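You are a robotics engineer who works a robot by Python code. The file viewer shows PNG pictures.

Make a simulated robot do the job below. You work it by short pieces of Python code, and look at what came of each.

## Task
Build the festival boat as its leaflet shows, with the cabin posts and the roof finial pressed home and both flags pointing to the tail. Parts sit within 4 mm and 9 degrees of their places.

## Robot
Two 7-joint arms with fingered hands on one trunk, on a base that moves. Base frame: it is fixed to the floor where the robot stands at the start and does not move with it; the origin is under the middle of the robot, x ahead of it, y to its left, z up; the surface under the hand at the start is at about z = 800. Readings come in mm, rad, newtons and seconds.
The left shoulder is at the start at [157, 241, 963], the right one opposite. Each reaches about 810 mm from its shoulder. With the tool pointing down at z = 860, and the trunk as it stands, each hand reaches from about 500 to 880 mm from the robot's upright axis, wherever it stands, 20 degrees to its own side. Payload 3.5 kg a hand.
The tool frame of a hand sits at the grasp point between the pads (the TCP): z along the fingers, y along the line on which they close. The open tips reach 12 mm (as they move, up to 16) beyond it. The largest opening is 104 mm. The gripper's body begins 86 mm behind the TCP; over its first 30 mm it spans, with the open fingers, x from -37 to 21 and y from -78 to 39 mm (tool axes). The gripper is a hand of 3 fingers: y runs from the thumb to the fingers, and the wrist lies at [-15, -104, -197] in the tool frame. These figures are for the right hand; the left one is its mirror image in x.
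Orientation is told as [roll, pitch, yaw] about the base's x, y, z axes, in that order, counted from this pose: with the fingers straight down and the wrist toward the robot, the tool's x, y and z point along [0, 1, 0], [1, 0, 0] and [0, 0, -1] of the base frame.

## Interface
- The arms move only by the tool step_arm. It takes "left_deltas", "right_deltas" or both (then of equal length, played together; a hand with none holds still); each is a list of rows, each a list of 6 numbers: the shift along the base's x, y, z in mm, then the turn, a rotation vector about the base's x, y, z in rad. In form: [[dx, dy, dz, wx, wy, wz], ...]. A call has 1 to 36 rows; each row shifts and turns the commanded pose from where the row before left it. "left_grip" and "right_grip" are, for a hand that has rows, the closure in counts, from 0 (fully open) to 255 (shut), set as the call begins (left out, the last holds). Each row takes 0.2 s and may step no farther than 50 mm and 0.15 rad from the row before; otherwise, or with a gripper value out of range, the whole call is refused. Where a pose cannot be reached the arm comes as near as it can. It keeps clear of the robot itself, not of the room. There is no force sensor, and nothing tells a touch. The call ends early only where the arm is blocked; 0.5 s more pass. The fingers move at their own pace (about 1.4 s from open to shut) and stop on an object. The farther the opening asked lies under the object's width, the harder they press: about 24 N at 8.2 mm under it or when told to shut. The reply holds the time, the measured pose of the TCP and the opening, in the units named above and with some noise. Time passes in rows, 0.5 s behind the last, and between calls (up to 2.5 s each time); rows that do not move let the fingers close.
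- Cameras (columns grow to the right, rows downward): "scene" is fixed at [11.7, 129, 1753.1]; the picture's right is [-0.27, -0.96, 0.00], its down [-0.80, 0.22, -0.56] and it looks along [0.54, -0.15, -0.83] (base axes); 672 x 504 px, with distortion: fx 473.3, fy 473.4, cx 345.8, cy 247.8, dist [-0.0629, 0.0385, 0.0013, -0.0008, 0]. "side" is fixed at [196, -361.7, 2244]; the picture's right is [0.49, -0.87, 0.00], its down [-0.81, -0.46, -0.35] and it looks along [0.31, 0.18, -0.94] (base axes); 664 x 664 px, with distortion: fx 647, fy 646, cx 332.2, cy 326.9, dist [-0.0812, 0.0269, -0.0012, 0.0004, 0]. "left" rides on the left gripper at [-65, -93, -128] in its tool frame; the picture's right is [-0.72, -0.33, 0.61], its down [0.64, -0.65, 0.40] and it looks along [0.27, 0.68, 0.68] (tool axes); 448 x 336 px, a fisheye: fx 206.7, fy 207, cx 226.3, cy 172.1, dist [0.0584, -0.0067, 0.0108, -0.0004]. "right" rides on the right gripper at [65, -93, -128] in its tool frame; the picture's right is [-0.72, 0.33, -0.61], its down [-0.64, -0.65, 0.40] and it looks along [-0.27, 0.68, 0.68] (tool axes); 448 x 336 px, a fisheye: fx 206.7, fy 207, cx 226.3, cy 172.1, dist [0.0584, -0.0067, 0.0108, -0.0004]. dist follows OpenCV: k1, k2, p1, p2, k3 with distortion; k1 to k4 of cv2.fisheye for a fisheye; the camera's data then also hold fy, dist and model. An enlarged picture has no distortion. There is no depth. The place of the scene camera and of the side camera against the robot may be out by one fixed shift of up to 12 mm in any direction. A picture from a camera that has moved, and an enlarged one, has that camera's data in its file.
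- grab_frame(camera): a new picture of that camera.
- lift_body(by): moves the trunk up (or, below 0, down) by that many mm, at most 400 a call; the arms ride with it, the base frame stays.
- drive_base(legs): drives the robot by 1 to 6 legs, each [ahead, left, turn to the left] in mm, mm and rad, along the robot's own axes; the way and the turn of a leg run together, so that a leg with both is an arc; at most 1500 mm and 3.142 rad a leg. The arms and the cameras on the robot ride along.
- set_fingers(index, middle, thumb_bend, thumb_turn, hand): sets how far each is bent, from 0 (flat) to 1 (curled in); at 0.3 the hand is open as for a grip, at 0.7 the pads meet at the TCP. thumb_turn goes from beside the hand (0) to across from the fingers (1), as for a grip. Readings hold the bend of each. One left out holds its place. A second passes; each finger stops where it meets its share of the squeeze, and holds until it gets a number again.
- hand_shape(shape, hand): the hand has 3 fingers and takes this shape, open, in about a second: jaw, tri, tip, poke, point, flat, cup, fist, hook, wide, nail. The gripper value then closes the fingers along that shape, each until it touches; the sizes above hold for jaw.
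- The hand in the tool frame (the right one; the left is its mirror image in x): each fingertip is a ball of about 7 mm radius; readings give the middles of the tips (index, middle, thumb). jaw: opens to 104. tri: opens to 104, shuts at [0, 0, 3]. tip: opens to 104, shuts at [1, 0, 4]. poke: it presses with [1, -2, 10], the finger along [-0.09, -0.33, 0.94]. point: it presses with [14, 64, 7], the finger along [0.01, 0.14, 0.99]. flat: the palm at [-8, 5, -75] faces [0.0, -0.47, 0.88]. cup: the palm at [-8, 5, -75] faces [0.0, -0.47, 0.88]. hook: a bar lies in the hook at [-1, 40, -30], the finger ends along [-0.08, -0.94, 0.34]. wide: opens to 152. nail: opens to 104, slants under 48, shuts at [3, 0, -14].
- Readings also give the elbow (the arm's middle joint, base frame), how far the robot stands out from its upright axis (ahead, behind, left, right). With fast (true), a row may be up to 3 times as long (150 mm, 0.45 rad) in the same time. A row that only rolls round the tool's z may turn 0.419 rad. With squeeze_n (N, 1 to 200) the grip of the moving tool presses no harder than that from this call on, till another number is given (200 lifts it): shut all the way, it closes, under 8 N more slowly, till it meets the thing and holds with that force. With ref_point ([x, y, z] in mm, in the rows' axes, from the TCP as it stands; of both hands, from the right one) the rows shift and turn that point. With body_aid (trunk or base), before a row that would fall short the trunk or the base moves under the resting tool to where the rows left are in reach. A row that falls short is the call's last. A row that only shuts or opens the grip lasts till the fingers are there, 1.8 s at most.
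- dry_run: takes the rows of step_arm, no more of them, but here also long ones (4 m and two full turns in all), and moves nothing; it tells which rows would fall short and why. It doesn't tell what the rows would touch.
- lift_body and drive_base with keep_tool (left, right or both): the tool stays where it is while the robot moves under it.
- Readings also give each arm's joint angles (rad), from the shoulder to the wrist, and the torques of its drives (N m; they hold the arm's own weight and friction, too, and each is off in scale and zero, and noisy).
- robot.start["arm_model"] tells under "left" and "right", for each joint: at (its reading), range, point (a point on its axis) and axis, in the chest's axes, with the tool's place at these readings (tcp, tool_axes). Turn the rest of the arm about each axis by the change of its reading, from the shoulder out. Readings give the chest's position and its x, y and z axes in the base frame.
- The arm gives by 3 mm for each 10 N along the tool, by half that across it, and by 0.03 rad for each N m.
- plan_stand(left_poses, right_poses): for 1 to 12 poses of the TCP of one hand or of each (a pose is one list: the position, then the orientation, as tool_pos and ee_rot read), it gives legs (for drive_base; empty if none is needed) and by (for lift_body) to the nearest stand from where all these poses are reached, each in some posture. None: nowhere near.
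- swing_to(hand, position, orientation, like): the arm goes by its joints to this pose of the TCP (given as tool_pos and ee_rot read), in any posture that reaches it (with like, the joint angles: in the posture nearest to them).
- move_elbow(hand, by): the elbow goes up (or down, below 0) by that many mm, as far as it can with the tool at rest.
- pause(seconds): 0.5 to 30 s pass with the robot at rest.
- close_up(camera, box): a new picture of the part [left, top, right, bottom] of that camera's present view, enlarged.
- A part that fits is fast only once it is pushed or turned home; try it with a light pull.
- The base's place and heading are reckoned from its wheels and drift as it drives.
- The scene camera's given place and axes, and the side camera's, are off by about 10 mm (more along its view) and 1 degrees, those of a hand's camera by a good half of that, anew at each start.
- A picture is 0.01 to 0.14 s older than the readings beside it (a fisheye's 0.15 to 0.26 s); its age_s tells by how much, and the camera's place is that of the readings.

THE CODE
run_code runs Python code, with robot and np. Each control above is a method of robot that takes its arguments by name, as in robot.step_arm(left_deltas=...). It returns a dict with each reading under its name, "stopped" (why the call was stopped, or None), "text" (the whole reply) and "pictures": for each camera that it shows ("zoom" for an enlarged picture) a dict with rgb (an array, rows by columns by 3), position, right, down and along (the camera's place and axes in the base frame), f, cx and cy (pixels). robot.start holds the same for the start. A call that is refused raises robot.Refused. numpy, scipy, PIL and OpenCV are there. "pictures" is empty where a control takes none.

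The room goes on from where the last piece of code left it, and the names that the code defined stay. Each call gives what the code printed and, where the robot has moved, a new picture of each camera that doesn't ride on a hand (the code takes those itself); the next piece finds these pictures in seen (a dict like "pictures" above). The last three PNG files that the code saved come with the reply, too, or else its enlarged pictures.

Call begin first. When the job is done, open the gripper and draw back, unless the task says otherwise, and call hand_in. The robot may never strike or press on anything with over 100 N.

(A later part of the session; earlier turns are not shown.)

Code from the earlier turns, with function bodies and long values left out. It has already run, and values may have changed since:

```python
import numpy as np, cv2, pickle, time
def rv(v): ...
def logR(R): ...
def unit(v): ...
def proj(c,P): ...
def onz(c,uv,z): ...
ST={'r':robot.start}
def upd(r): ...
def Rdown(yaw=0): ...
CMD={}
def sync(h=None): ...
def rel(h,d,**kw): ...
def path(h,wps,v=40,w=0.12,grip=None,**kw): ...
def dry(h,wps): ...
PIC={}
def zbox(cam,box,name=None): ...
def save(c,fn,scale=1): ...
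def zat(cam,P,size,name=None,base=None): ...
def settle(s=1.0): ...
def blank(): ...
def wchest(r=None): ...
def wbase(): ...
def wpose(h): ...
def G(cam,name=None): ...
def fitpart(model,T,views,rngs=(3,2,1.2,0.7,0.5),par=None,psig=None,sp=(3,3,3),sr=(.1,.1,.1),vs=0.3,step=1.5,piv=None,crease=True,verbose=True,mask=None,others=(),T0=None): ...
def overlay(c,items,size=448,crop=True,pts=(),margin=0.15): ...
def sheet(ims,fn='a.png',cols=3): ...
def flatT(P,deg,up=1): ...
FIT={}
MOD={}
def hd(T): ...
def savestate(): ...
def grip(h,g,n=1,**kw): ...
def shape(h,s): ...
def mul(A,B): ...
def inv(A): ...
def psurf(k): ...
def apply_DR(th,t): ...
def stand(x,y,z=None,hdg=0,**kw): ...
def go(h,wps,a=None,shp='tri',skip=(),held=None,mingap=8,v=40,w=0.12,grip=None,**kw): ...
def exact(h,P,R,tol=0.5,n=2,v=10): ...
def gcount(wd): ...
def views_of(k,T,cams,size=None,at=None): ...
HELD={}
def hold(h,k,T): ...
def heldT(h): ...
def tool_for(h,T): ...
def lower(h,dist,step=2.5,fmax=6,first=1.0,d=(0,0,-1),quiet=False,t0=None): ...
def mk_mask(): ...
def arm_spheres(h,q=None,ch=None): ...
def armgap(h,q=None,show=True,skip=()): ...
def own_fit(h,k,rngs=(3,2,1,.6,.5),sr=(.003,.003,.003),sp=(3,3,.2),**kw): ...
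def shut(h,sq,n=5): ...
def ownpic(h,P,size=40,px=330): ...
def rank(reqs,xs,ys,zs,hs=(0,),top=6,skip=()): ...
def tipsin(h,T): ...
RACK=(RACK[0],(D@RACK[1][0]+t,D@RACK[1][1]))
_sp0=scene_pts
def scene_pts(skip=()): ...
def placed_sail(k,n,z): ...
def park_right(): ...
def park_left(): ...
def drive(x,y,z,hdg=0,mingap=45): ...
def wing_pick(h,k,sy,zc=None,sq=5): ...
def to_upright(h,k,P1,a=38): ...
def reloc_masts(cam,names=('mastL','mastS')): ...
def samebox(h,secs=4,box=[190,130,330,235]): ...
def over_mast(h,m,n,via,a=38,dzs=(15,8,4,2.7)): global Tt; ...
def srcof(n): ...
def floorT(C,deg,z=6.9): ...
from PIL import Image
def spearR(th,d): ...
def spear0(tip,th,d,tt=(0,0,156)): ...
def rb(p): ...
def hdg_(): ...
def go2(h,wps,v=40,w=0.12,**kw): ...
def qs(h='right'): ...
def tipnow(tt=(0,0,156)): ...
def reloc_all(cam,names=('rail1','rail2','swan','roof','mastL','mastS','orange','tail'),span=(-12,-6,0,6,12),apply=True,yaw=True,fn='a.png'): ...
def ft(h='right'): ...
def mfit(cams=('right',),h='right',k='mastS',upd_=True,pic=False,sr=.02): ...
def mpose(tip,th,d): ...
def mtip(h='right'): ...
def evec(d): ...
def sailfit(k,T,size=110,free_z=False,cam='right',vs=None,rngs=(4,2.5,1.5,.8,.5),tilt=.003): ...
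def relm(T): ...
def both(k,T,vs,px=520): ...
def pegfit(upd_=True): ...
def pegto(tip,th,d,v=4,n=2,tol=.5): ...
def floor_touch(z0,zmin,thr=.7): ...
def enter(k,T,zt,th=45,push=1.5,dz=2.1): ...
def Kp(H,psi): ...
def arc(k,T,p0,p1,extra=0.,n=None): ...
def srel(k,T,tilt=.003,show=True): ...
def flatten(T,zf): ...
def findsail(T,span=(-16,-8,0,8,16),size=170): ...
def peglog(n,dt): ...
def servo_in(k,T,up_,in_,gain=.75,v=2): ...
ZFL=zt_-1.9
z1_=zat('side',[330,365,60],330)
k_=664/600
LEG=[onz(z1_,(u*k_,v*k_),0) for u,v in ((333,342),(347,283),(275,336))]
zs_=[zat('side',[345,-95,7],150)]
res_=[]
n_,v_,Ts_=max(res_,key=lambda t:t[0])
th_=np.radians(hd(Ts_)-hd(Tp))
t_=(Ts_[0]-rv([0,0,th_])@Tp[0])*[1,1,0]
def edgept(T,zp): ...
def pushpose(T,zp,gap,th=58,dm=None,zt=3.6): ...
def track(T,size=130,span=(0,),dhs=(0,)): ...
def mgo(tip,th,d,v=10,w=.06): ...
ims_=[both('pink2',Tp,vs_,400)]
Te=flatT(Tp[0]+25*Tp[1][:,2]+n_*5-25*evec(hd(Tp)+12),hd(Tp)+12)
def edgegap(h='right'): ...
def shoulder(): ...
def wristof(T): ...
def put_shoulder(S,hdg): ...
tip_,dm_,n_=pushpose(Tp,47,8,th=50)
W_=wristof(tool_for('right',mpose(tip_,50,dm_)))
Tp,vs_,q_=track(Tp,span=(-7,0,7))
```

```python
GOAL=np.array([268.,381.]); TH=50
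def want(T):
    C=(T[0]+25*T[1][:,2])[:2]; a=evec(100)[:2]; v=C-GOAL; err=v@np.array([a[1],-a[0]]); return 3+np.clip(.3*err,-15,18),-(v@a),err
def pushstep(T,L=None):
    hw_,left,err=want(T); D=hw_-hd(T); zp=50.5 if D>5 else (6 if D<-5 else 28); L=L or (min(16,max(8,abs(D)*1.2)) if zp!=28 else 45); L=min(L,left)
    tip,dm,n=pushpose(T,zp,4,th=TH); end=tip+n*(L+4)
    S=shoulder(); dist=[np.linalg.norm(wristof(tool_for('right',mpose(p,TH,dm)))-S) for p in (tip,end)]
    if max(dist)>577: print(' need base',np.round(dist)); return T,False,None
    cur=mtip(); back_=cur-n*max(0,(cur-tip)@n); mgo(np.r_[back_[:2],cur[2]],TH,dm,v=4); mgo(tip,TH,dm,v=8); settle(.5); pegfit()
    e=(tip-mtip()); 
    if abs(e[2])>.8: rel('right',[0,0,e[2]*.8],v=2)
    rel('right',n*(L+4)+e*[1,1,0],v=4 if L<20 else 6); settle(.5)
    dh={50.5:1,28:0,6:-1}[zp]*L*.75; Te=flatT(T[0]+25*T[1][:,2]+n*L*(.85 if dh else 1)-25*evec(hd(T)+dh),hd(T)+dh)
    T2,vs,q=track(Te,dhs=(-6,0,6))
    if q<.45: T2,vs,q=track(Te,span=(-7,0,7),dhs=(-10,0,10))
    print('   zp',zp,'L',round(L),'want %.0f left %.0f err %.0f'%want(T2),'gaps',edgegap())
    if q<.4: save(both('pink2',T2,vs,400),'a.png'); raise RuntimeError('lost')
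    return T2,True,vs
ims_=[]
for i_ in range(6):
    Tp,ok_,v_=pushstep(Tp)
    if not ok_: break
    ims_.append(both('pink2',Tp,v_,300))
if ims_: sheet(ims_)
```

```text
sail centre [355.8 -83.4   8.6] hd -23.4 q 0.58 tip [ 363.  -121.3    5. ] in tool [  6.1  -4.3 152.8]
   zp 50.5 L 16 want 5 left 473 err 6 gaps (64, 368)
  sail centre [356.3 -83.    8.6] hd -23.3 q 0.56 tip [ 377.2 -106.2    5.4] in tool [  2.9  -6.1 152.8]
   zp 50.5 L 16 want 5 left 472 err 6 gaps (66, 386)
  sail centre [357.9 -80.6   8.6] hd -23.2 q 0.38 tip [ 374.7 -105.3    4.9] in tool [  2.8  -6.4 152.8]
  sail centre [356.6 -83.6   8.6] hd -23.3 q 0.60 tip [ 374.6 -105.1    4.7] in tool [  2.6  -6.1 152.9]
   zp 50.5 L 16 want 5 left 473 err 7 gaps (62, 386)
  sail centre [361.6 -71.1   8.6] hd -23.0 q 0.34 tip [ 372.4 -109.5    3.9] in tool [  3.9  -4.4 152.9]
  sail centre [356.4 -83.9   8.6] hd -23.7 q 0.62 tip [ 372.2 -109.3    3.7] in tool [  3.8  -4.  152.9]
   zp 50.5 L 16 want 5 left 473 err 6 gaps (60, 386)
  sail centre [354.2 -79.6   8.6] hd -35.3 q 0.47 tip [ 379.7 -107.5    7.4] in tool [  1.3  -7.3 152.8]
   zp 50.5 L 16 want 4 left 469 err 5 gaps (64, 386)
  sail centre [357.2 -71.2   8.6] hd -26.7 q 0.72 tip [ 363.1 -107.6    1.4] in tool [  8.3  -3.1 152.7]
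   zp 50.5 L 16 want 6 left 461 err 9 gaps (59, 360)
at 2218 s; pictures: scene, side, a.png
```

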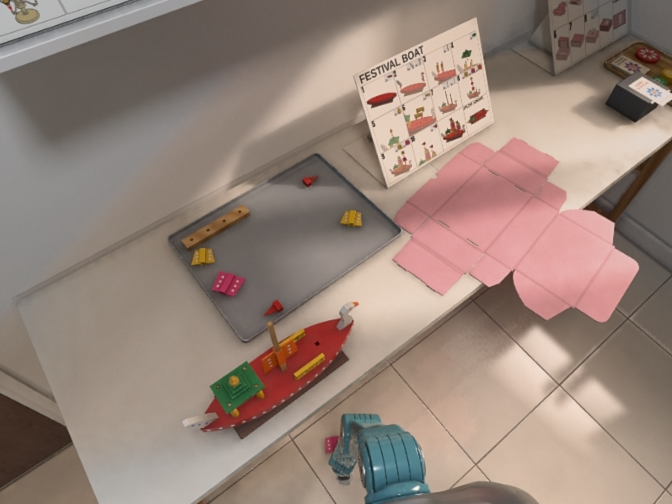

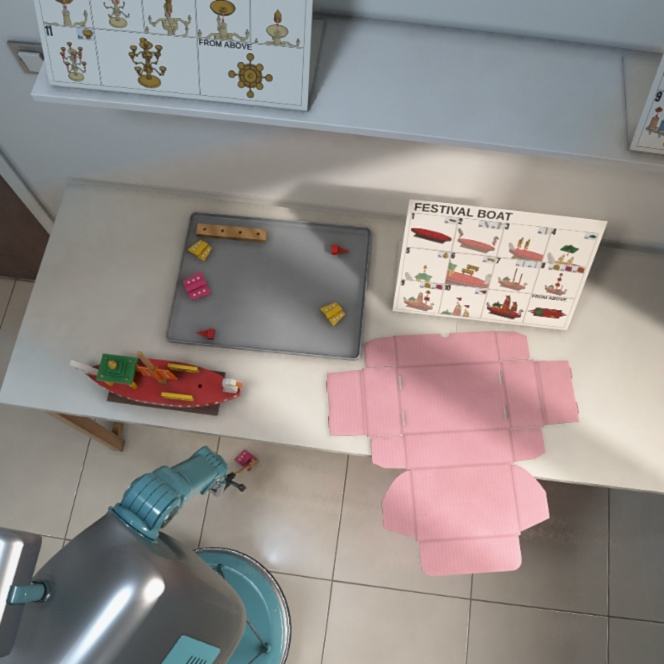

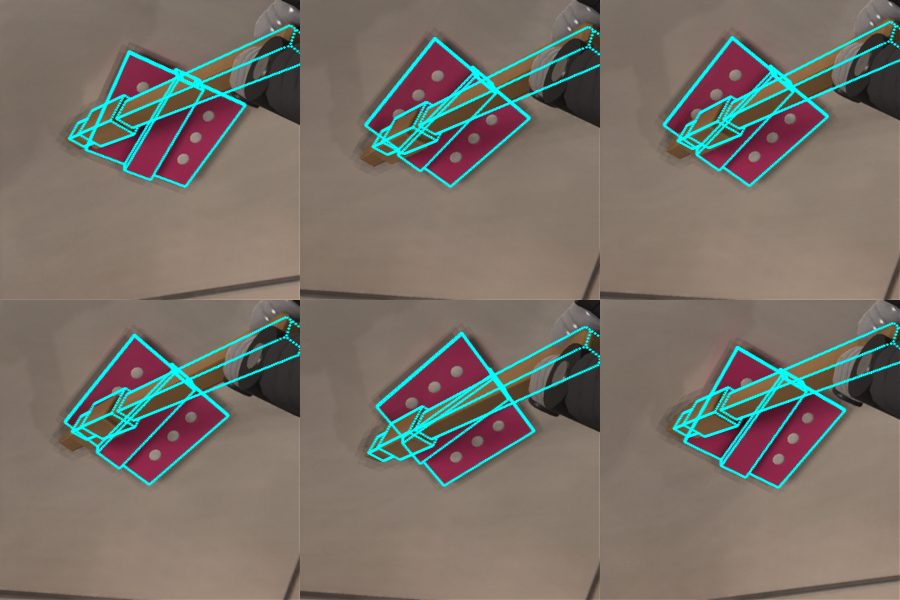

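```python
rel('right',-evec(hd(Tp)+97)*5+[0,0,3],v=3); rel('right',[0,0,15],v=8); settle(.6)
PIVT=np.array([.2,-.8,3.45])
def mast_in_tool(tip,roll=0.,piv=None):
    piv=PIVT if piv is None else piv; z=unit(piv-np.array([tip[0],tip[1],piv[2]+np.sqrt(149.5**2-(tip[0]-piv[0])**2-(tip[1]-piv[1])**2)])); x=np.array([np.sin(np.radians(roll))*-1,-np.cos(np.radians(roll)),0]); x=unit(x-z*(x@z))
    return piv-129.5*z,np.c_[x,np.cross(z,x),z]
def pegfit(upd_=True,wide=False,verbose=False):
    Tl=HELD['right'][1]; t0=Tl[0]-20*Tl[1][:,2]; roll=np.degrees(np.arctan2(-Tl[1][0,0],-Tl[1][1,0])); roll=float(np.clip(roll,-4,4))*.5; W=wpose('right')
    vs=views_of('mastS',heldT('right'),['right'],130,(0,0,28)); mk=mk_mask(); best=None
    for offs in ([(0,0)],[(5,0),(-5,0),(0,5),(0,-5),(4,-6),(-4,6)],[(a,b) for a in(-15,-8,0,8,15) for b in(-15,-8,0,8,15)]):
        for o in offs:
            try: T2,info=fitpart(MOD['mastS'],mul(W,mast_in_tool(t0[:2]+o,roll)),vs,rngs=(4,2.5,1.5,.8,.5),sp=(.15,.15,.1),sr=(.03,.03,.03),piv=(0,0,129.5),mask=mk,verbose=False,vs=.01,step=1.2)
            except Exception: continue
            q=info['inl'][0]/max(info['nvis'][0],1)
            if best is None or q>best[0]: best=(q,T2,info)
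        if best[0]>.62 and not wide: break
    q,T2,info=best; ST['pq']=q
    if upd_: hold('right','mastS',T2)
    Tl=mul(inv(W),T2); return Tl[0]-20*Tl[1][:,2],vs,info
p_,vs_,i_=pegfit(wide=True); print(p_,i_['inl'],i_['nvis'])
ims_=[overlay(vs_[0],[(MOD['mastS'],heldT('right'))],450,crop=False),ownpic('right',wpose('right')[0],45,450)]
mfit(sr=.02,upd_=False); peglog(6,.7); sheet(ims_)
```

```text
[  5.59  -5.12 152.84] [224] [252]
  t 2220 tip in tool [  5.4  -4.6 152.8] top [-0.4 -0.6 -9.7] roll 6.5 [169] [221] [[0.5, 7.5, 4.2], [1.2, -8.6, 3.6]]
  2219.8 [  5.64  -5.34 152.81] [221] [0.68, 1.0, 0.7, 1.0] ([[0.5, 7.5, 4.2], [-8.8, -3.1, -57.9], [1.2, -8.6, 3.6]], 0.0)
  2220.5 [  5.62  -5.28 152.81] [221] [0.68, 1.0, 0.7, 1.0] ([[0.5, 7.5, 4.2], [-8.8, -3.1, -57.9], [1.2, -8.6, 3.6]], 0.0)
  2221.2 [  5.62  -5.27 152.81] [223] [0.68, 1.0, 0.7, 1.0] ([[0.5, 7.5, 4.2], [-8.8, -3.1, -57.9], [1.2, -8.6, 3.6]], 0.0)
  2221.9 [  5.64  -5.31 152.81] [221] [0.68, 1.0, 0.7, 1.0] ([[0.5, 7.5, 4.2], [-8.8, -3.1, -57.9], [1.2, -8.6, 3.6]], 0.0)
  2222.6 [  5.63  -5.25 152.81] [223] [0.68, 1.0, 0.7, 1.0] ([[0.5, 7.5, 4.2], [-8.8, -3.1, -57.9], [1.2, -8.6, 3.6]], 0.0)
  2223.3 [  5.63  -5.28 152.81] [221] [0.68, 1.0, 0.7, 1.0] ([[0.5, 7.5, 4.2], [-8.8, -3.1, -57.9], [1.2, -8.6, 3.6]], 0.0)
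at 2224 s; pictures: scene, side, a.png
```

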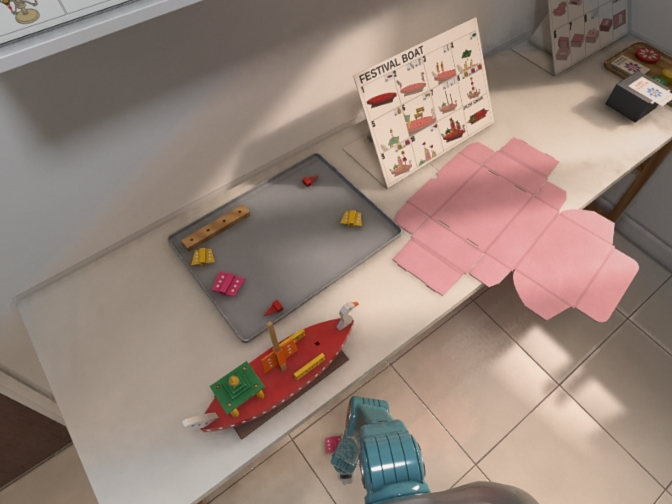

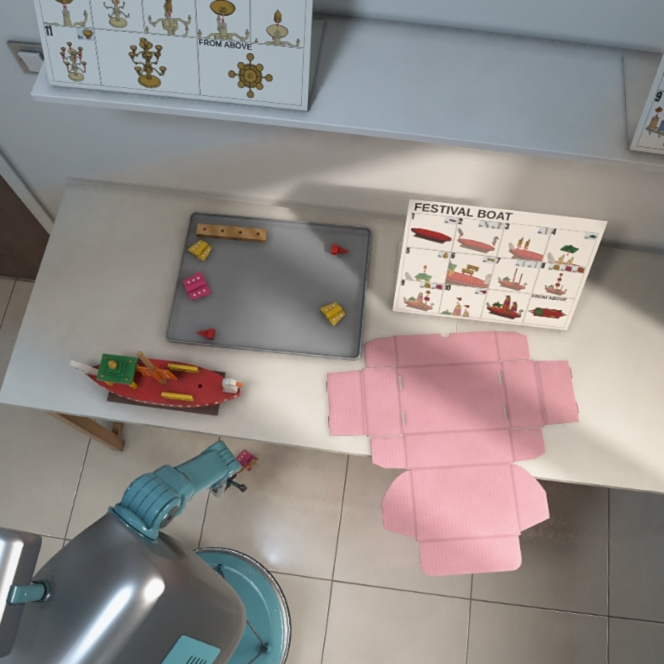

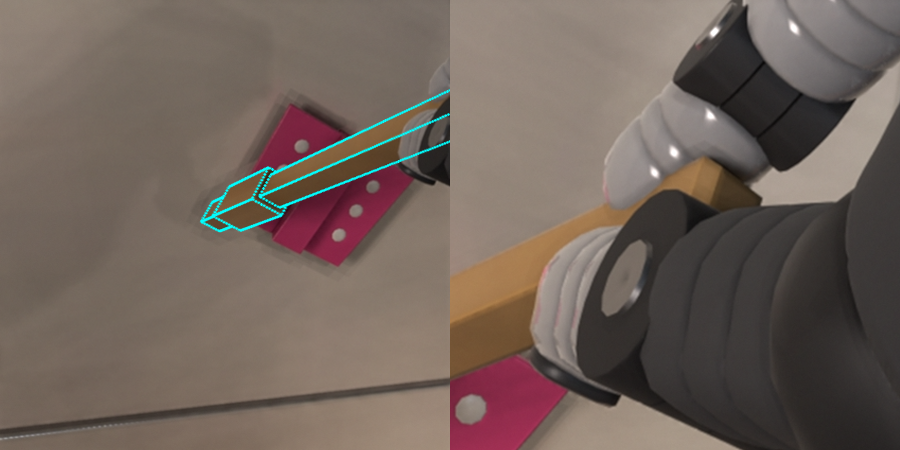

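```python
def pushpose(T,zp,gap,th=50,dm=None,zt=5.4):
    de=hd(T)+6.9; dm=de if dm is None else dm; nrm_=evec(de+90); tip=edgept(T,zp)-nrm_*(4+gap)+evec(dm)*3.5; tip[2]=ZFL+zt; return tip,dm,nrm_
def pushstep(T,L=None):
    hw_,left,err=want(T); D=hw_-hd(T); off=np.clip(np.sign(D)*2*(abs(D)>2)+D*.8,-19,19); zp=28+off; L=L or (20 if abs(off)>12 else 30 if abs(off)>6 else 42); L=min(L,left)
    tip,dm,n=pushpose(T,zp,4,th=TH); end=tip+n*(L+4)
    S=shoulder(); dist=[np.linalg.norm(wristof(tool_for('right',mpose(p,TH,dm)))-S) for p in (tip,end)]
    if max(dist)>577: print(' need base',np.round(dist)); return T,False,None
    cur=mtip(); back_=cur-n*max(0,(cur-tip)@n)
    if np.linalg.norm(back_-cur)>1.5: rel('right',back_-cur,v=5)
    hold_=HELD['right']; mgo(tip,TH,dm,v=8); settle(.5); pegfit()
    e=(tip-mtip()); a=evec(dm)
    if abs(e[2])>.9 or abs(e@a)>1.5: rel('right',a*(e@a)*.85+[0,0,e[2]*.85],v=3)
    rel('right',n*(L+4+e@n),v=5 if L<25 else 7); settle(.5)
    dh=np.sign(off)*max(abs(off)-2,0)*L*.042; Te=flatT(T[0]+25*T[1][:,2]+n*L*(1-abs(off)/100)-25*evec(hd(T)+dh),hd(T)+dh)
    T2,vs,q=track(Te,dhs=(-6,0,6))
    if q<.55: T2,vs,q=track(Te,span=(-7,0,7),dhs=(-10,0,10))
    print('   zp %.0f'%zp,'L',round(L),'want %.0f left %.0f err %.0f'%want(T2),'gaps',edgegap(),'pq %.2f'%ST['pq'])
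    if q<.45 or ST['pq']<.5: save(both('pink2',T2,vs,400),'a.png'); ST['Tp']=T2; raise RuntimeError('lost')
    return T2,True,vs
Tp,vs_,q_=track(Tp,span=(-4,0,4))
ims_=[]
for i_ in range(4):
    Tp,ok_,v_=pushstep(Tp)
    if not ok_: break
    ims_.append(both('pink2',Tp,v_,300))
if ims_: sheet(ims_,cols=4)
```

```text
sail centre [358.1 -71.2   8.6] hd -26.6 q 0.61 tip [ 364.5 -111.9   20.4] in tool [  5.6  -5.3 152.8]
  sail centre [361.1 -55.2   8.6] hd -16.2 q 0.22 tip [376.  -97.9   9.5] in tool [  8.5 -11.  152.4]
  sail centre [358.8 -67.9   8.6] hd -20.5 q 0.67 tip [376.1 -98.1   9.6] in tool [  8.6 -11.1 152.4]
   zp 47 L 20 want 6 left 458 err 11 gaps (60, 374) pq 0.67
  sail centre [360.2 -58.6   8.6] hd -8.5 q 0.48 tip [375.9 -93.4   8.1] in tool [ 11.5 -11.9 152.1]
  sail centre [360.2 -58.7   8.6] hd -8.5 q 0.47 tip [376.  -93.4   8.1] in tool [ 11.5 -11.9 152.1]
   zp 47 L 20 want 7 left 449 err 14 gaps (61, 386) pq 0.84
  sail centre [361.6 -52.1   8.6] hd -5.0 q 0.52 tip [392.9 -50.5  23.5] in tool [-13.2 -31.  149.3]
  sail centre [361.6 -52.1   8.6] hd -4.9 q 0.59 tip [399.2 -45.9  32.3] in tool [-19.4 -40.5 146.2]
   zp 43 L 20 want 8 left 443 err 17 gaps (61, 386) pq 0.32
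Traceback (most recent call last):
  File "code277", line 24, in <module>
    Tp,ok_,v_=pushstep(Tp)
              ~~~~~~~~^^^^
  File "code277", line 19, in pushstep
    if q<.45 or ST['pq']<.5: save(both('pink2',T2,vs,400),'a.png'); ST['Tp']=T2; raise RuntimeError('lost')
                                                                                 ^^^^^^^^^^^^^^^^^^^^^^^^^^
RuntimeError: lost
at 2238 s; pictures: scene, side, a.png
```

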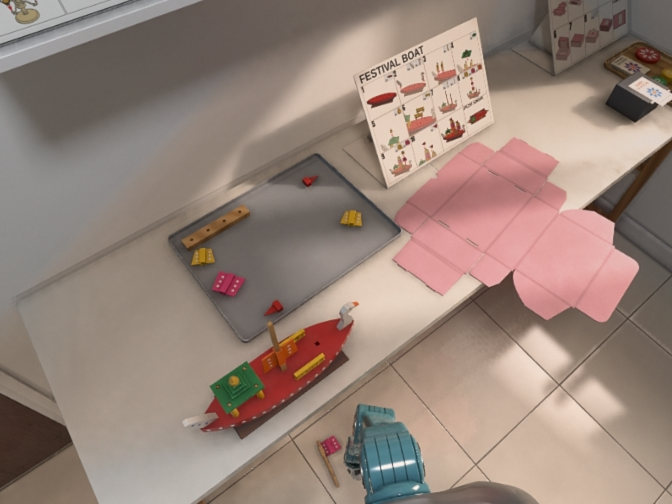

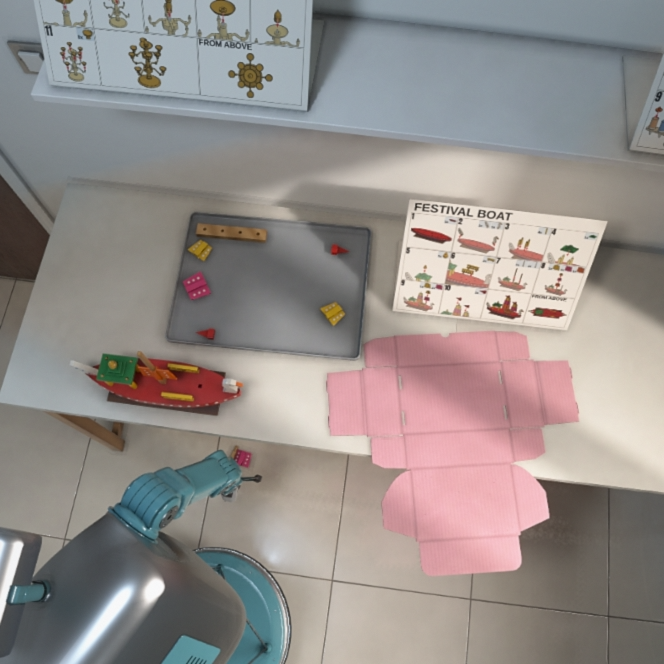

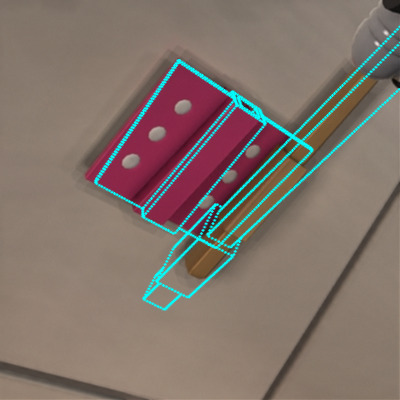

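```python
print(ft())
HELD.pop('right',None); grip('right',gcount(25),n=2,squeeze_n=200); rel('right',[-30,-30,40],v=15); settle(.6); print(edgegap())
C_=np.array([320,-25,7.])
vs_=[zat(c_,C_,230) for c_ in ('right','scene','side')]
sheet([Image.fromarray(v_['rgb']).resize((500,500)) for v_ in vs_]); PIC['floor1']=vs_; savestate()
```

```text
([[6.2, -2.9, 1.3], [-8.8, -3.1, -57.9], [-4.3, 1.8, -1.1]], 0.0)
(41, 386)
at 2241 s; pictures: scene, side, a.png
```

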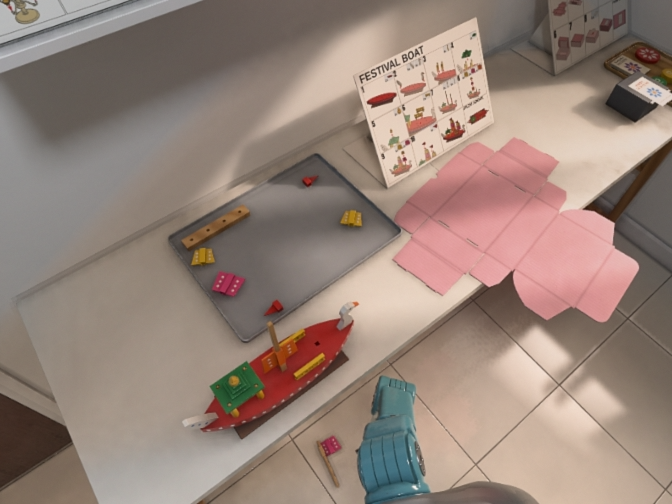

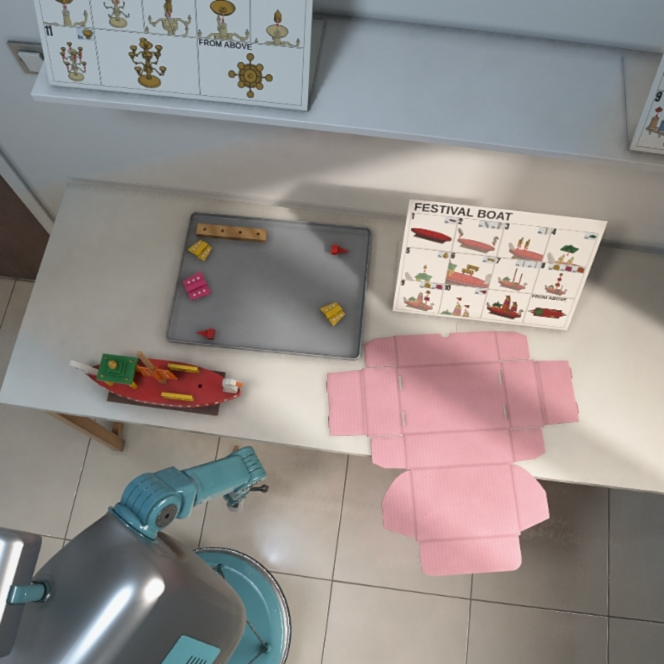

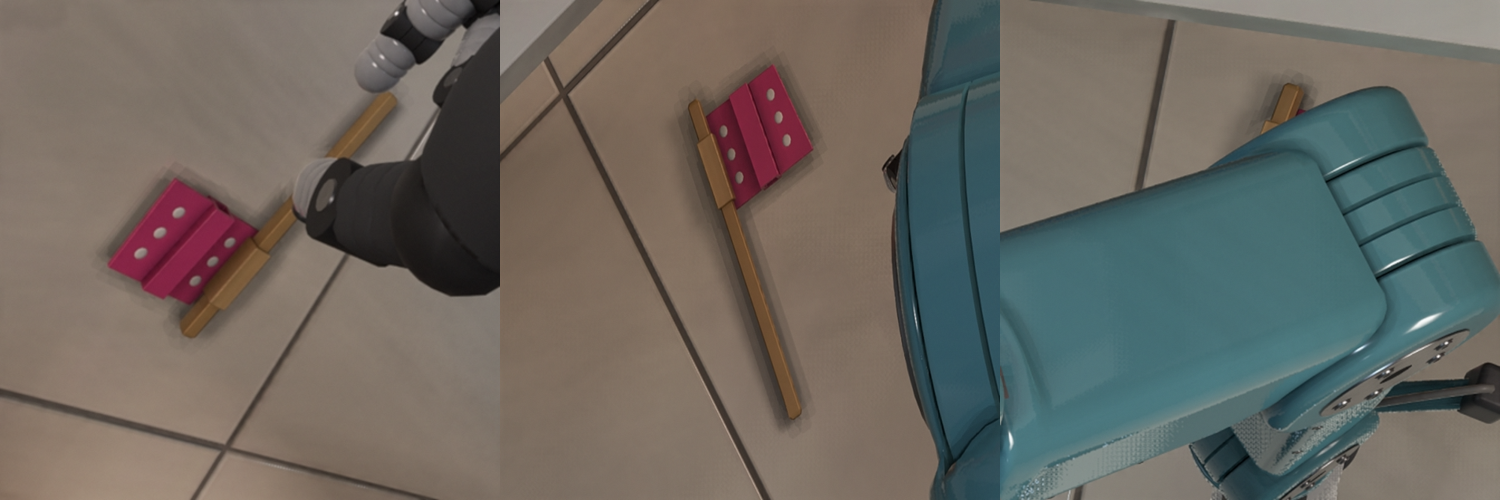

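```python
def rise(z=1225):
    go2('right',[(rb([330,-330,330]),spearR(60,hdg_()-100)),(rb([480,-300,450]),Rdown(hdg_()+60)),(rb([540,-300,680]),Rdown(hdg_()+25))],v=35,w=.1)
    upd(robot.lift_body(by=float(z-wchest()[0][2]))); sync()
    go2('right',[(rb([560,-330,1120]),Rdown(hdg_()+20))]); go2('left',[(rb([560,340,1130]),Rdown(hdg_()-25))])
stand(-450,-57,None,hdg_()); rise(); stand(wbase()[0],wbase()[1],None,0); qs()
zs_=[zat(c_,[795,-40,815],220) for c_ in ('side','scene')]+[zat('side',[795,-75,820],50),zat('side',[320,-25,7],230)]
sheet([Image.fromarray(v_['rgb']).resize((520,520)) for v_ in zs_],cols=2)
print(type(RACK),len(RACK),RACK[1])
```

```text
base [-447.04  -57.44    1.12] chest z 909.0
 base [-446.11  -53.69    0.  ] chest z 1222.0
 q [ 1.23  0.9  -0.55  1.64  1.19 -1.58  0.12] elb [-190. -510. 1152.] tcp [ 111.3 -386.1 1118.9] chest [-405.  -54. 1222.] [-316.0, 438.0] [604.0, 240.0, 532.0, 542.0]
<class 'tuple'> 2 (array([794.3 , -39.43, 804.41]), array([[ 1.  , -0.06, -0.  ],
       [ 0.06,  1.  ,  0.  ],
       [ 0.  , -0.  ,  1.  ]]))
at 2257 s; pictures: scene, side, a.png
```

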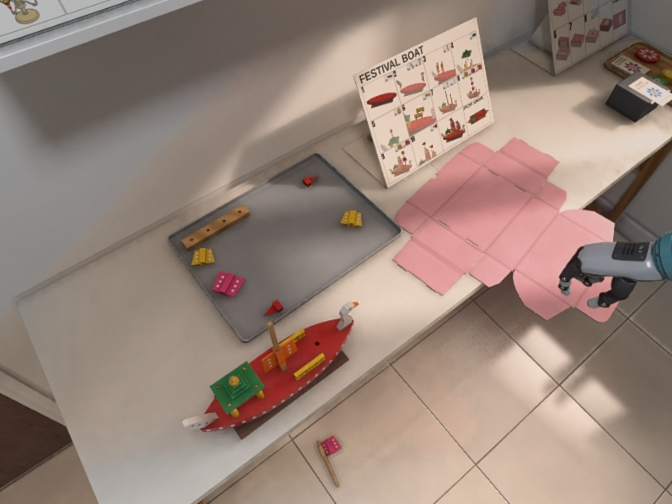

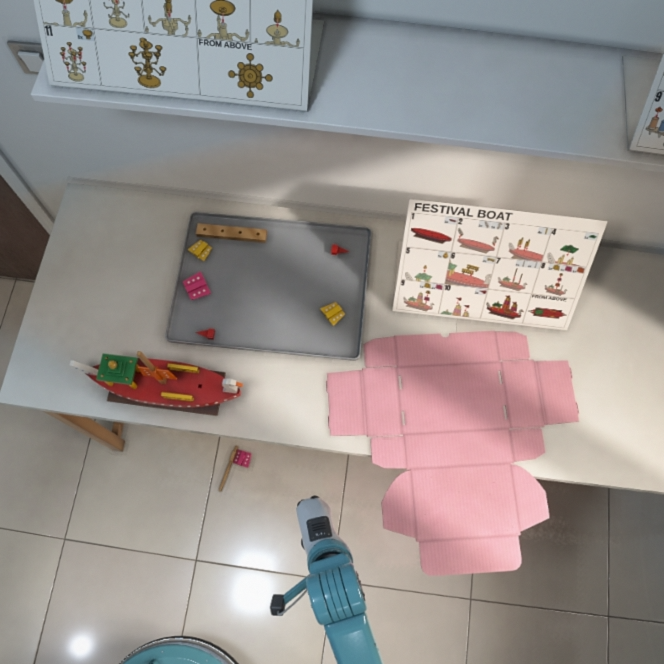

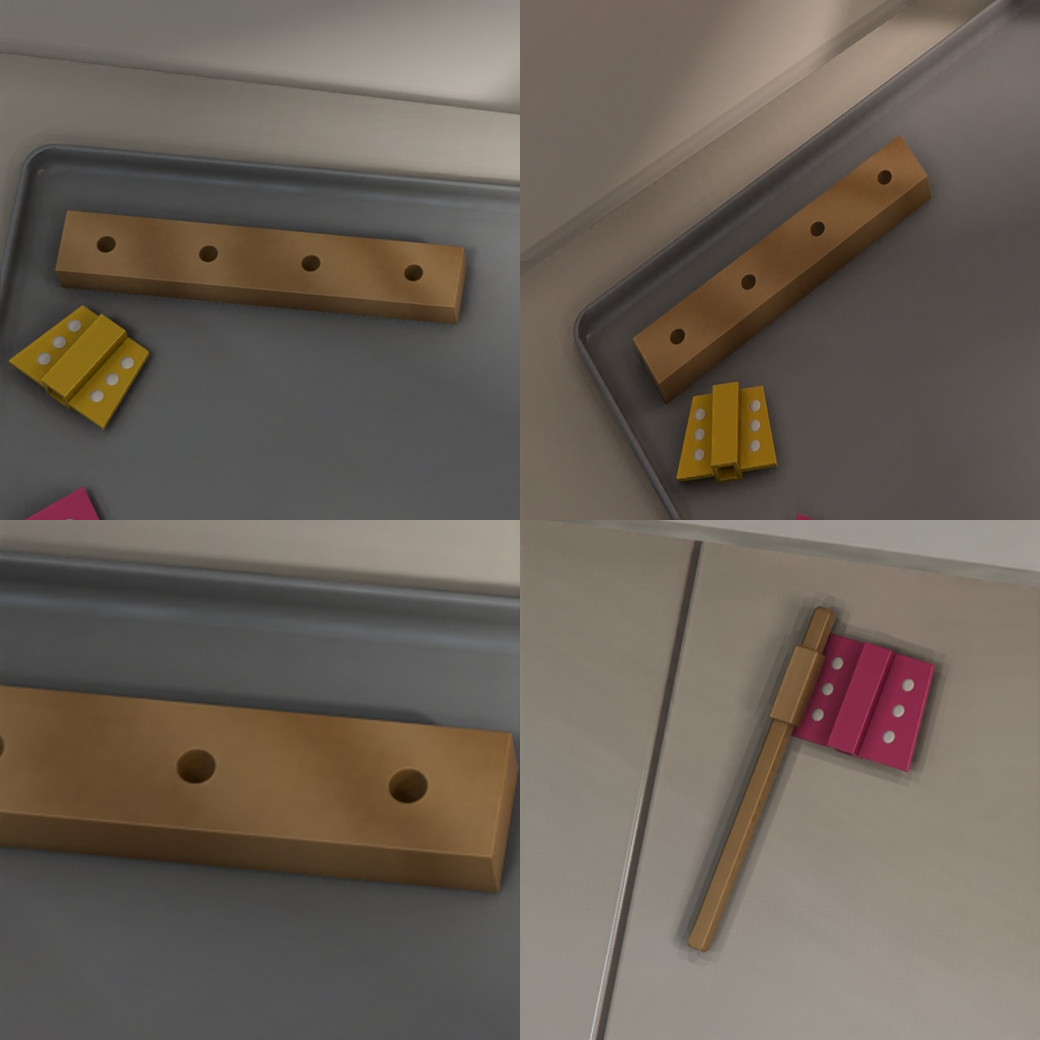

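```python
def fit_floor(k,cands,cams=('side','scene'),size=230,at=None,sr=(.003,.003,.1),spz=.1):
    vs=views_of(k,cands[0],list(cams),size,at); res=[]
    for T in cands:
        try: T2,info=fitpart(MOD[k],T,vs,rngs=(6,4,2,1.2),sp=(8,8,spz),sr=sr,verbose=False,vs=1.5); res.append((sum(info['inl'])/sum(info['nvis']),T2,info))
        except Exception: pass
    q,T,i=max(res,key=lambda t:t[0]); print(' ',k,T[0].round(1),'hd %.1f q %.2f'%(hd(T),q)); return T,[overlay(v,[(MOD[k],(T[0]+s,T[1]))],350,crop=False) for v,s in zip(vs,i['sh'])]
z_=zs_[3]; k_=z_['rgb'].shape[1]/520
A_=onz(z_,((823-520)*k_,(608-520)*k_),8); B_=onz(z_,((698-520)*k_,(950-520)*k_),4); print(A_,B_,np.linalg.norm(A_-B_))
MFLOOR=(A_,B_)
def basegap(x,y,pts=None):
    pts=pts if pts is not None else np.vstack([np.linspace(MFLOOR[0],MFLOOR[1],9)[:,:2],[[340,-80]]]); return np.linalg.norm(pts-[x,y],axis=1).min()-240
Rk=RACK[1]; Pk=RACK[0]+[0,0,12.3]; Rr_=Rdown(np.degrees(np.arctan2(Rk[1,0],Rk[0,0])))
print([(p,round(basegap(*p))) for p in ((48,150),(48,170),(48,200),(20,130),(-30,0),(48,-220))])
rank([('right',Pk,Rr_),('right',Pk+[0,0,100],Rr_)],(20,48),(150,180,220),(1075,1110,1150),hs=(0,-.25,-.5),top=8)
```

```text
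[398.73 -26.99   8.  ] [237.35  -3.63   4.  ] 163.1088745244629
Traceback (most recent call last):
  File "code280", line 13, in <module>
    Rk=RACK[1]; Pk=RACK[0]+[0,0,12.3]; Rr_=Rdown(np.degrees(np.arctan2(Rk[1,0],Rk[0,0])))
                   ~~~~~~~^~~~~~~~~~~
TypeError: unsupported operand type(s) for +: 'dict' and 'list'
at 2257 s; pictures: none, as the robot has not moved
```

```python
MOD['rack']=RACK[0]; FIT['rack']=RACK[1]; RACK_HOME=(RACK[1][0].copy(),RACK[1][1].copy())
Rk=RACK_HOME[1]; Pk=RACK_HOME[0]+[0,0,12.3]; Rr_=Rdown(np.degrees(np.arctan2(Rk[1,0],Rk[0,0])))
print([(p,round(basegap(*p))) for p in ((48,150),(48,170),(48,200),(20,130),(-30,0),(48,-220))])
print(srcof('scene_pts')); print(list(scene_pts().keys()))
```

```text
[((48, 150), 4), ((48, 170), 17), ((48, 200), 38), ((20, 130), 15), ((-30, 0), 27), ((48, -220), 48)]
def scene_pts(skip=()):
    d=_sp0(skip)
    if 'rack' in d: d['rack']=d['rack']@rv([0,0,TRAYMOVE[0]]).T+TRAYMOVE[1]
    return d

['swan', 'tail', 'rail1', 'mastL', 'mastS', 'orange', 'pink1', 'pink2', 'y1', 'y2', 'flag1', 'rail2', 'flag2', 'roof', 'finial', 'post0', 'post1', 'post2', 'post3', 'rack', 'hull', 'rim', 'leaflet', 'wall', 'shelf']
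at 2257 s; pictures: none, as the robot has not moved
```

```python
def scene_pts(skip=()):
    d=_sp0(skip)
    if 'rack' in skip: d.pop('rack',None)
    else: d['rack']=psurf('rack')@FIT['rack'][1].T+FIT['rack'][0]
    return d
dm_=np.degrees(np.arctan2(*(B_-A_)[[1,0]])); FIT['mastS']=flatT(A_+unit(B_-A_)*20,dm_); FIT['pink2']=flatT([337,-55,7],-5)
rank([('right',Pk,Rr_),('right',Pk+[0,0,100],Rr_)],(30,48),(200,240),(1075,1110,1150),hs=(0,-.25,-.5),top=6)
rank([('right',Pk,Rr_),('right',Pk+[0,0,100],Rr_)],(30,48),(-210,-240),(1075,1110,1150),hs=(0,.25,.5,.75),top=6)
```

```text
stand (48, 200, 1110, 0) margin 0.5 armgap 38 swan
  stand (48, 240, 1110, 0) margin 0.47 armgap 40 swan
  stand (30, 200, 1075, 0) margin 0.51 armgap 22 swan
  stand (30, 240, 1075, 0) margin 0.48 armgap 23 swan
  stand (30, 200, 1110, 0) margin 0.28 armgap 51 swan
  stand (48, 240, 1075, 0) margin 0.65 armgap 19 swan
  stand (48, -210, 1150, 0.75) margin 0.57 armgap 157 rim
  stand (48, -210, 1110, 0.75) margin 0.52 armgap 142 y2
  stand (48, -210, 1110, 0.5) margin 0.54 armgap 147 rim
  stand (48, -210, 1075, 0.5) margin 0.56 armgap 135 rim
  stand (48, -240, 1150, 0.75) margin 0.58 armgap 159 rim
  stand (48, -240, 1110, 0.75) margin 0.52 armgap 142 y2
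at 2257 s; pictures: none, as the robot has not moved
```

```python
s_=G('side'); print([onz(s_,p,800).round(0).tolist() for p in ((375,468),(383,520),(422,573),(330,435))])
go2('left',[(rb([520,380,1230]),Rdown(hdg_()-10))]); go2('right',[(rb([560,-330,1130]),Rdown(hdg_()+0))])
stand(wbase()[0],wbase()[1],None,29); drive(-200,-210,1225,29); drive(45,-210,1110,29); qs(); print(basegap(*wbase()[:2]))
shape('right','tri'); grip('right',gcount(46),n=2,squeeze_n=200)
go('right',[([700,-200,980],Rr_),(Pk+[0,0,90],Rr_)],shp='tri'); settle(.6); armgap('right'); armgap('left')
res_=[]; vs_=views_of('rack',FIT['rack'],['right'],230)
for dx_ in (-12,-6,0,6,12):
    for dy_ in (-12,0,12):
        try: T2,info=fitpart(MOD['rack'],(FIT['rack'][0]+[dx_,dy_,0],Rk),vs_,rngs=(6,4,2,1,.6),sp=(6,6,.1),sr=(.002,.002,.04),mask=mk_mask(),verbose=False,vs=.01,step=2); res_.append((info['inl'][0],info['nvis'][0],T2))
        except Exception: pass
n_,v_,T_=max(res_,key=lambda t:t[0]); print(n_,v_,T_[0]-FIT['rack'][0],np.degrees(logR(T_[1]@Rk.T))); save(overlay(vs_[0],[(MOD['rack'],T_)],500,crop=False),'a.png')
```

```text
[[280.0, -475.0, 800.0], [172.0, -509.0, 800.0], [77.0, -605.0, 800.0], [336.0, -365.0, 800.0]]
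 base [-443.7   -54.67    0.53] chest z 1225.0
 drive gaps [(449, 'tail'), (144, 'mastL')]
 base [-201.2  -203.11    0.54] chest z 1224.0
 drive gaps [(392, 'tail'), (108, 'swan')]
 drive gaps [(252, 'tail'), (94, 'shelf')]
 base [  41.22 -214.92    0.5 ] chest z 1113.0
 q [ 1.23  0.85 -0.4   1.89  0.94 -1.82  0.52] elb [ 519. -469. 1022.] tcp [ 691.2 -231.6 1016.3] chest [ 110. -179. 1112.] [-207.0, 547.0] [605.0, 240.0, 555.0, 536.0]
48.099223083619904
 gaps: wall 40.9 (middle @13), rack 77.2 (middle @13), rim 81.1 (index @13)
 arm right swan 161, wall 163, rim 176
 arm left roof 312, mastL 316, post3 321
237 255 [  3.75 -11.14   0.01] [ 0.01 -0.05 -0.03]
at 2276 s; pictures: scene, side, a.png
```

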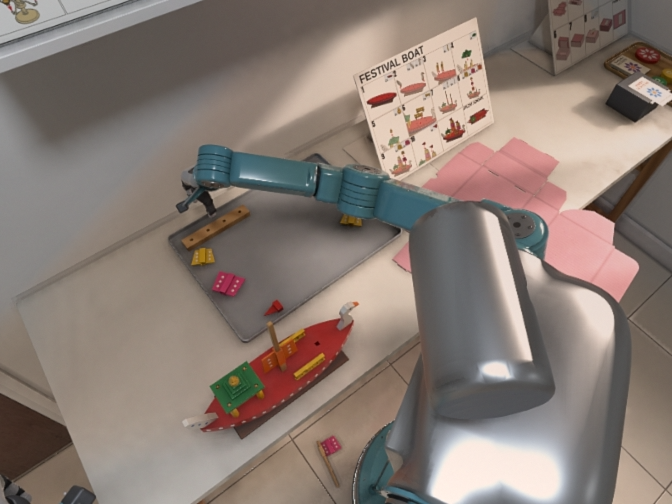

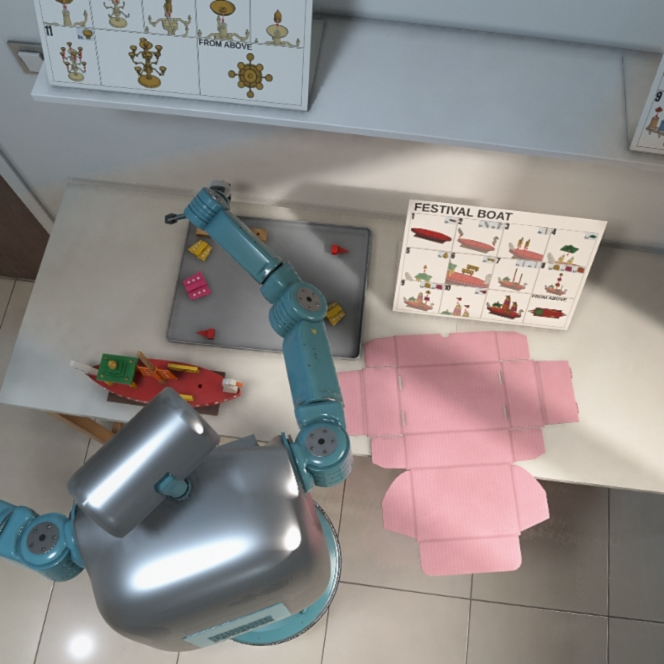

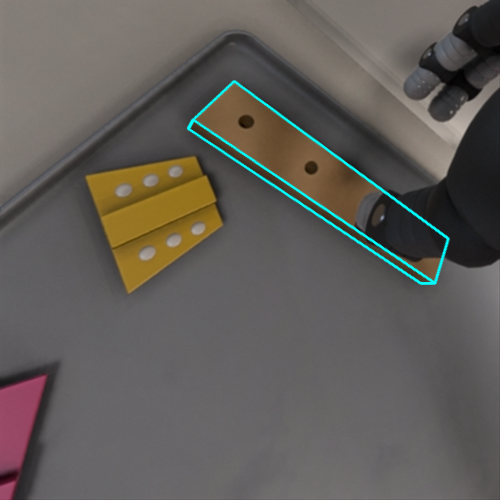

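```python
apply_DR(0,-(T_[0]-FIT['rack'][0])*[1,1,0])
go('right',[(Pk+[0,0,25],Rr_)],shp='tri',skip=('rack',)); settle(.6)
T_=own_fit('right','rack',size=200); print(T_[0]-FIT['rack'][0]); Pk2=T_[0]+[0,0,13.0]
go('right',[(Pk2,Rr_)],shp='tri',skip=('rack',),mingap=.5,v=6); settle(.6); print(exact('right',Pk2,Rr_)); print(tipsin('right',T_))
shut('right',11); print(ft(),tipsin('right',T_))
Trim0=zat('side',[835,60,815],60)
ok_,d_=lower('right',6,step=1.5,fmax=3.5,d=(0,0,1))
vs_=views_of('rack',T_,['right'],200); T2,info=fitpart(MOD['rack'],(T_[0]+[0,0,3],T_[1]),vs_,rngs=(5,3,1.5,.6),sp=(1,1,5),sr=(.03,.03,.02),mask=mk_mask(),verbose=False,vs=.01,step=2); print(T2[0]-T_[0],info['inl'],info['nvis'])
sheet([Image.fromarray(v_['rgb']).resize((400,400)) for v_ in (vs_[0],zat('scene',[790,20,810],110),zat('scene',[795,-115,810],70))])
```

```text
gaps: rim 19.5 (index @3), floor 26.3 (index @3), wall 40.7 (middle @3)
[-0.39 -0.03 -0.14]
 gaps: rim 1.6 (index @1), floor 1.9 (index @1), y1 36.8 (thumb @1)
[-1.58 -1.42  0.59]
[array([28.72,  7.92,  9.92]), array([ 27.6 , -10.19,  10.01]), array([-33.84,  -1.36,   9.77])]
([[9.3, 21.1, 3.2], [-8.1, 20.3, 3.4], [0.3, -20.0, 3.1]], 24.4) [array([19.17,  8.6 , 10.28]), array([18.45, -8.8 , 10.07]), array([-21.89,  -0.59,  10.36])]
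 lower 2.5:[-0.3, -0.3, -0.2] 4.0:[0.2, -0.3, -1.7] 5.5:[-0.2, -0.6, -1.2] 6.0:[-0.8, -1.1, -0.3]
 moved [ 0.41 -1.32  5.69] cmd 6.0 F [-0.43 -1.11 -0.51]
[-1.11 -1.63  4.74] [187] [204]
at 2287 s; pictures: scene, side, a.png
```

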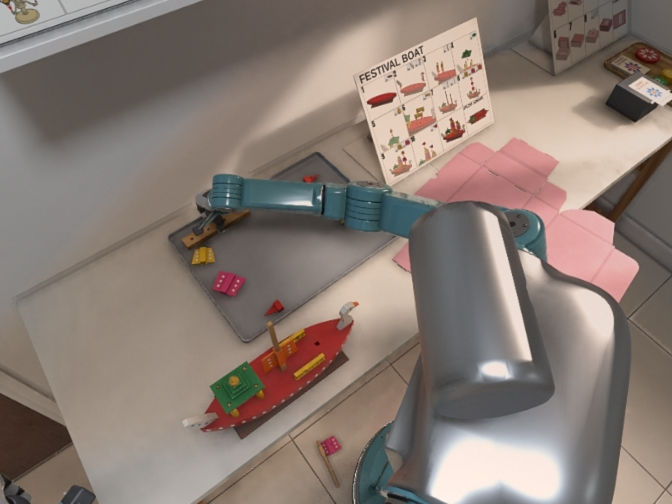

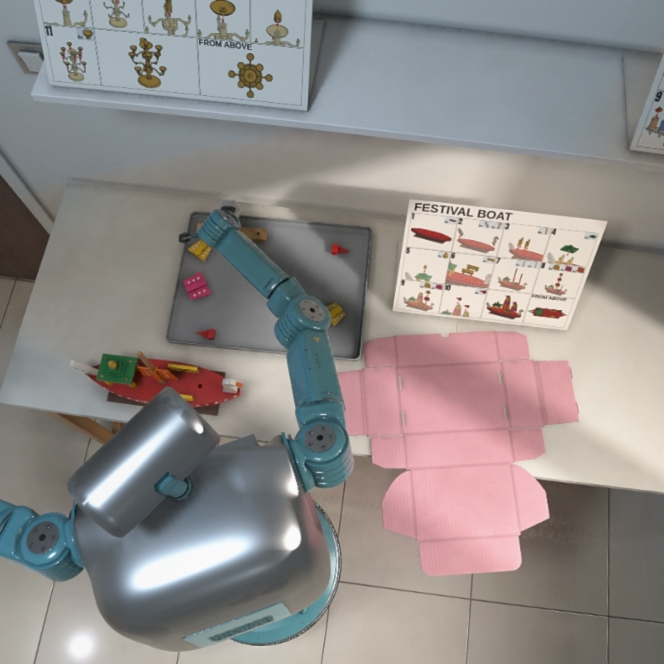

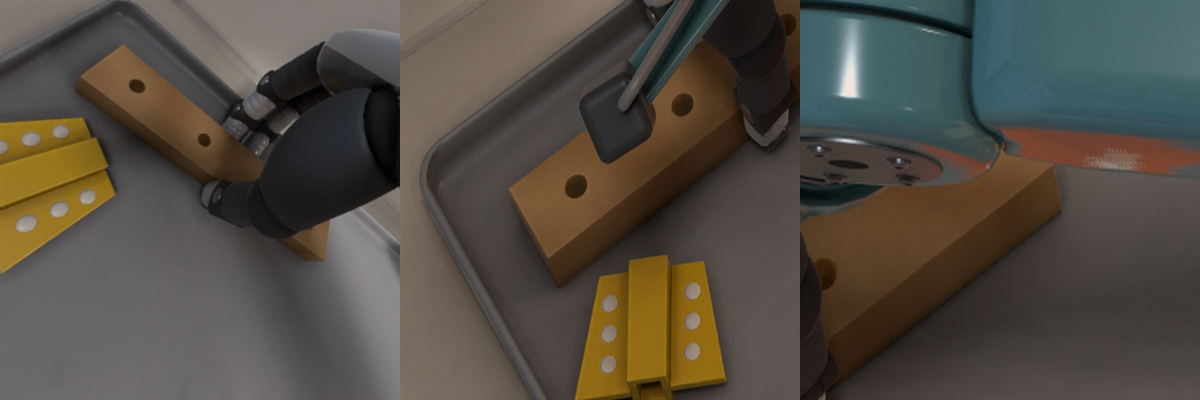

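```python
import cv2
def shiftpx(a,b):
    f=lambda z:cv2.GaussianBlur(z['rgb'].astype(np.float32).mean(2),(0,0),1.5)
    w=cv2.createHanningWindow(a['rgb'].shape[1::-1],cv2.CV_32F); return np.round(cv2.phaseCorrelate(f(a),f(b),w)[0],2)
c_=G('scene'); u_=proj(c_,np.array([735,28,812.])); box_=[int(u_[0])-14,int(u_[1])-12,int(u_[0])+14,int(u_[1])+12]
za_=zbox('scene',box_); big_=[int(u_[0])-42,int(u_[1])-45,int(u_[0])+25,int(u_[1])+20]; ba_=zbox('scene',big_)
ok_,d_=lower('right',5,step=2,fmax=3.5,d=(0,0,1))
zb_=zbox('scene',box_); bb_=zbox('scene',big_); print(shiftpx(za_,zb_),za_['rgb'].shape,za_['f'])
sheet([Image.fromarray(v_['rgb']).resize((480,480)) for v_ in (ba_,bb_)])
```

```text
lower 3.0:[0.1, -0.2, 0.3] 5.0:[0.4, 0.8, -0.3]
 moved [-0.27  0.53  5.3 ] cmd 5.0 F [0.3  0.4  0.06]
[ -5.7  -12.91] (506, 672, 3) 7123.2
at 2290 s; pictures: scene, side, a.png
```

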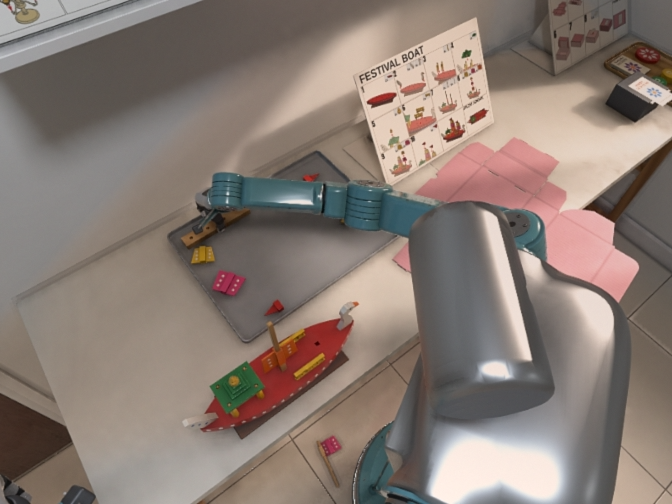

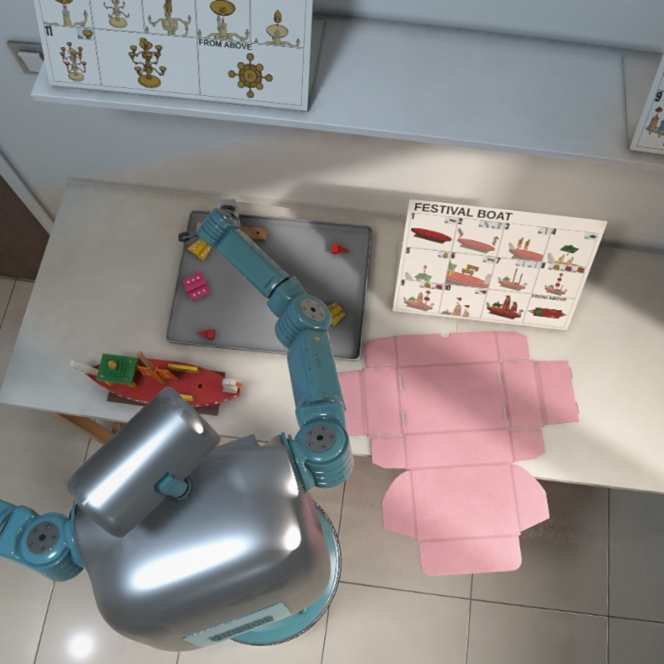

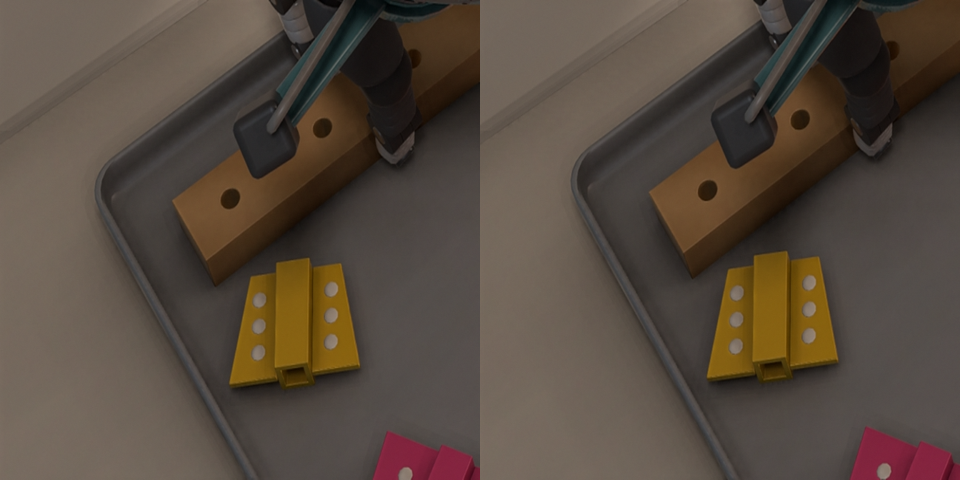

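```python
rel('right',[0,0,-8],v=2); rel('right',[0,0,-2.7],v=1); settle(.6); print(wpose('right')[0])
grip('right',gcount(42),n=4); settle(.4); print(ft()); rel('right',[0,0,25],v=6); rel('right',[-60,-60,110],v=30)
go('right',[([640,-380,1050],Rdown(20))],shp='tri'); settle(.6)
def fixfit(k,T,cams=('side','scene'),size=None,**kw):
    vs=views_of(k,T,list(cams),size); T2,info=fitpart(MOD[k],T,vs,rngs=(5,3,1.5,.8,.5),sp=(4,4,.1),sr=(.002,.002,.06),mask=mk_mask(),verbose=False,vs=.1,**kw)
    print(' ',k,(T2[0]-T[0]).round(1),'%.1f deg'%np.degrees(logR(T2[1]@T[1].T)[2]),info['inl'],info['nvis']); return T2
for k in ('rack','y1','pink1','flag1','flag2'): FIT[k]=fixfit(k,FIT[k])
blank()
```

```text
[791.86 -41.58 817.8 ]
Traceback (most recent call last):
  File "code286", line 3, in <module>
    grip('right',gcount(42),n=4); settle(.4); print(ft()); rel('right',[0,0,25],v=6); rel('right',[-60,-60,110],v=30)
                                  ~~~~~~^^^^
  File "code20", line 5, in settle
    def settle(s=1.0): return upd(robot.pause(seconds=s))
                                  ~~~~~~~~~~~^^^^^^^^^^^
Refused: 0.4 is not a number from 0.5 to 30
at 2295 s; pictures: scene, side
```

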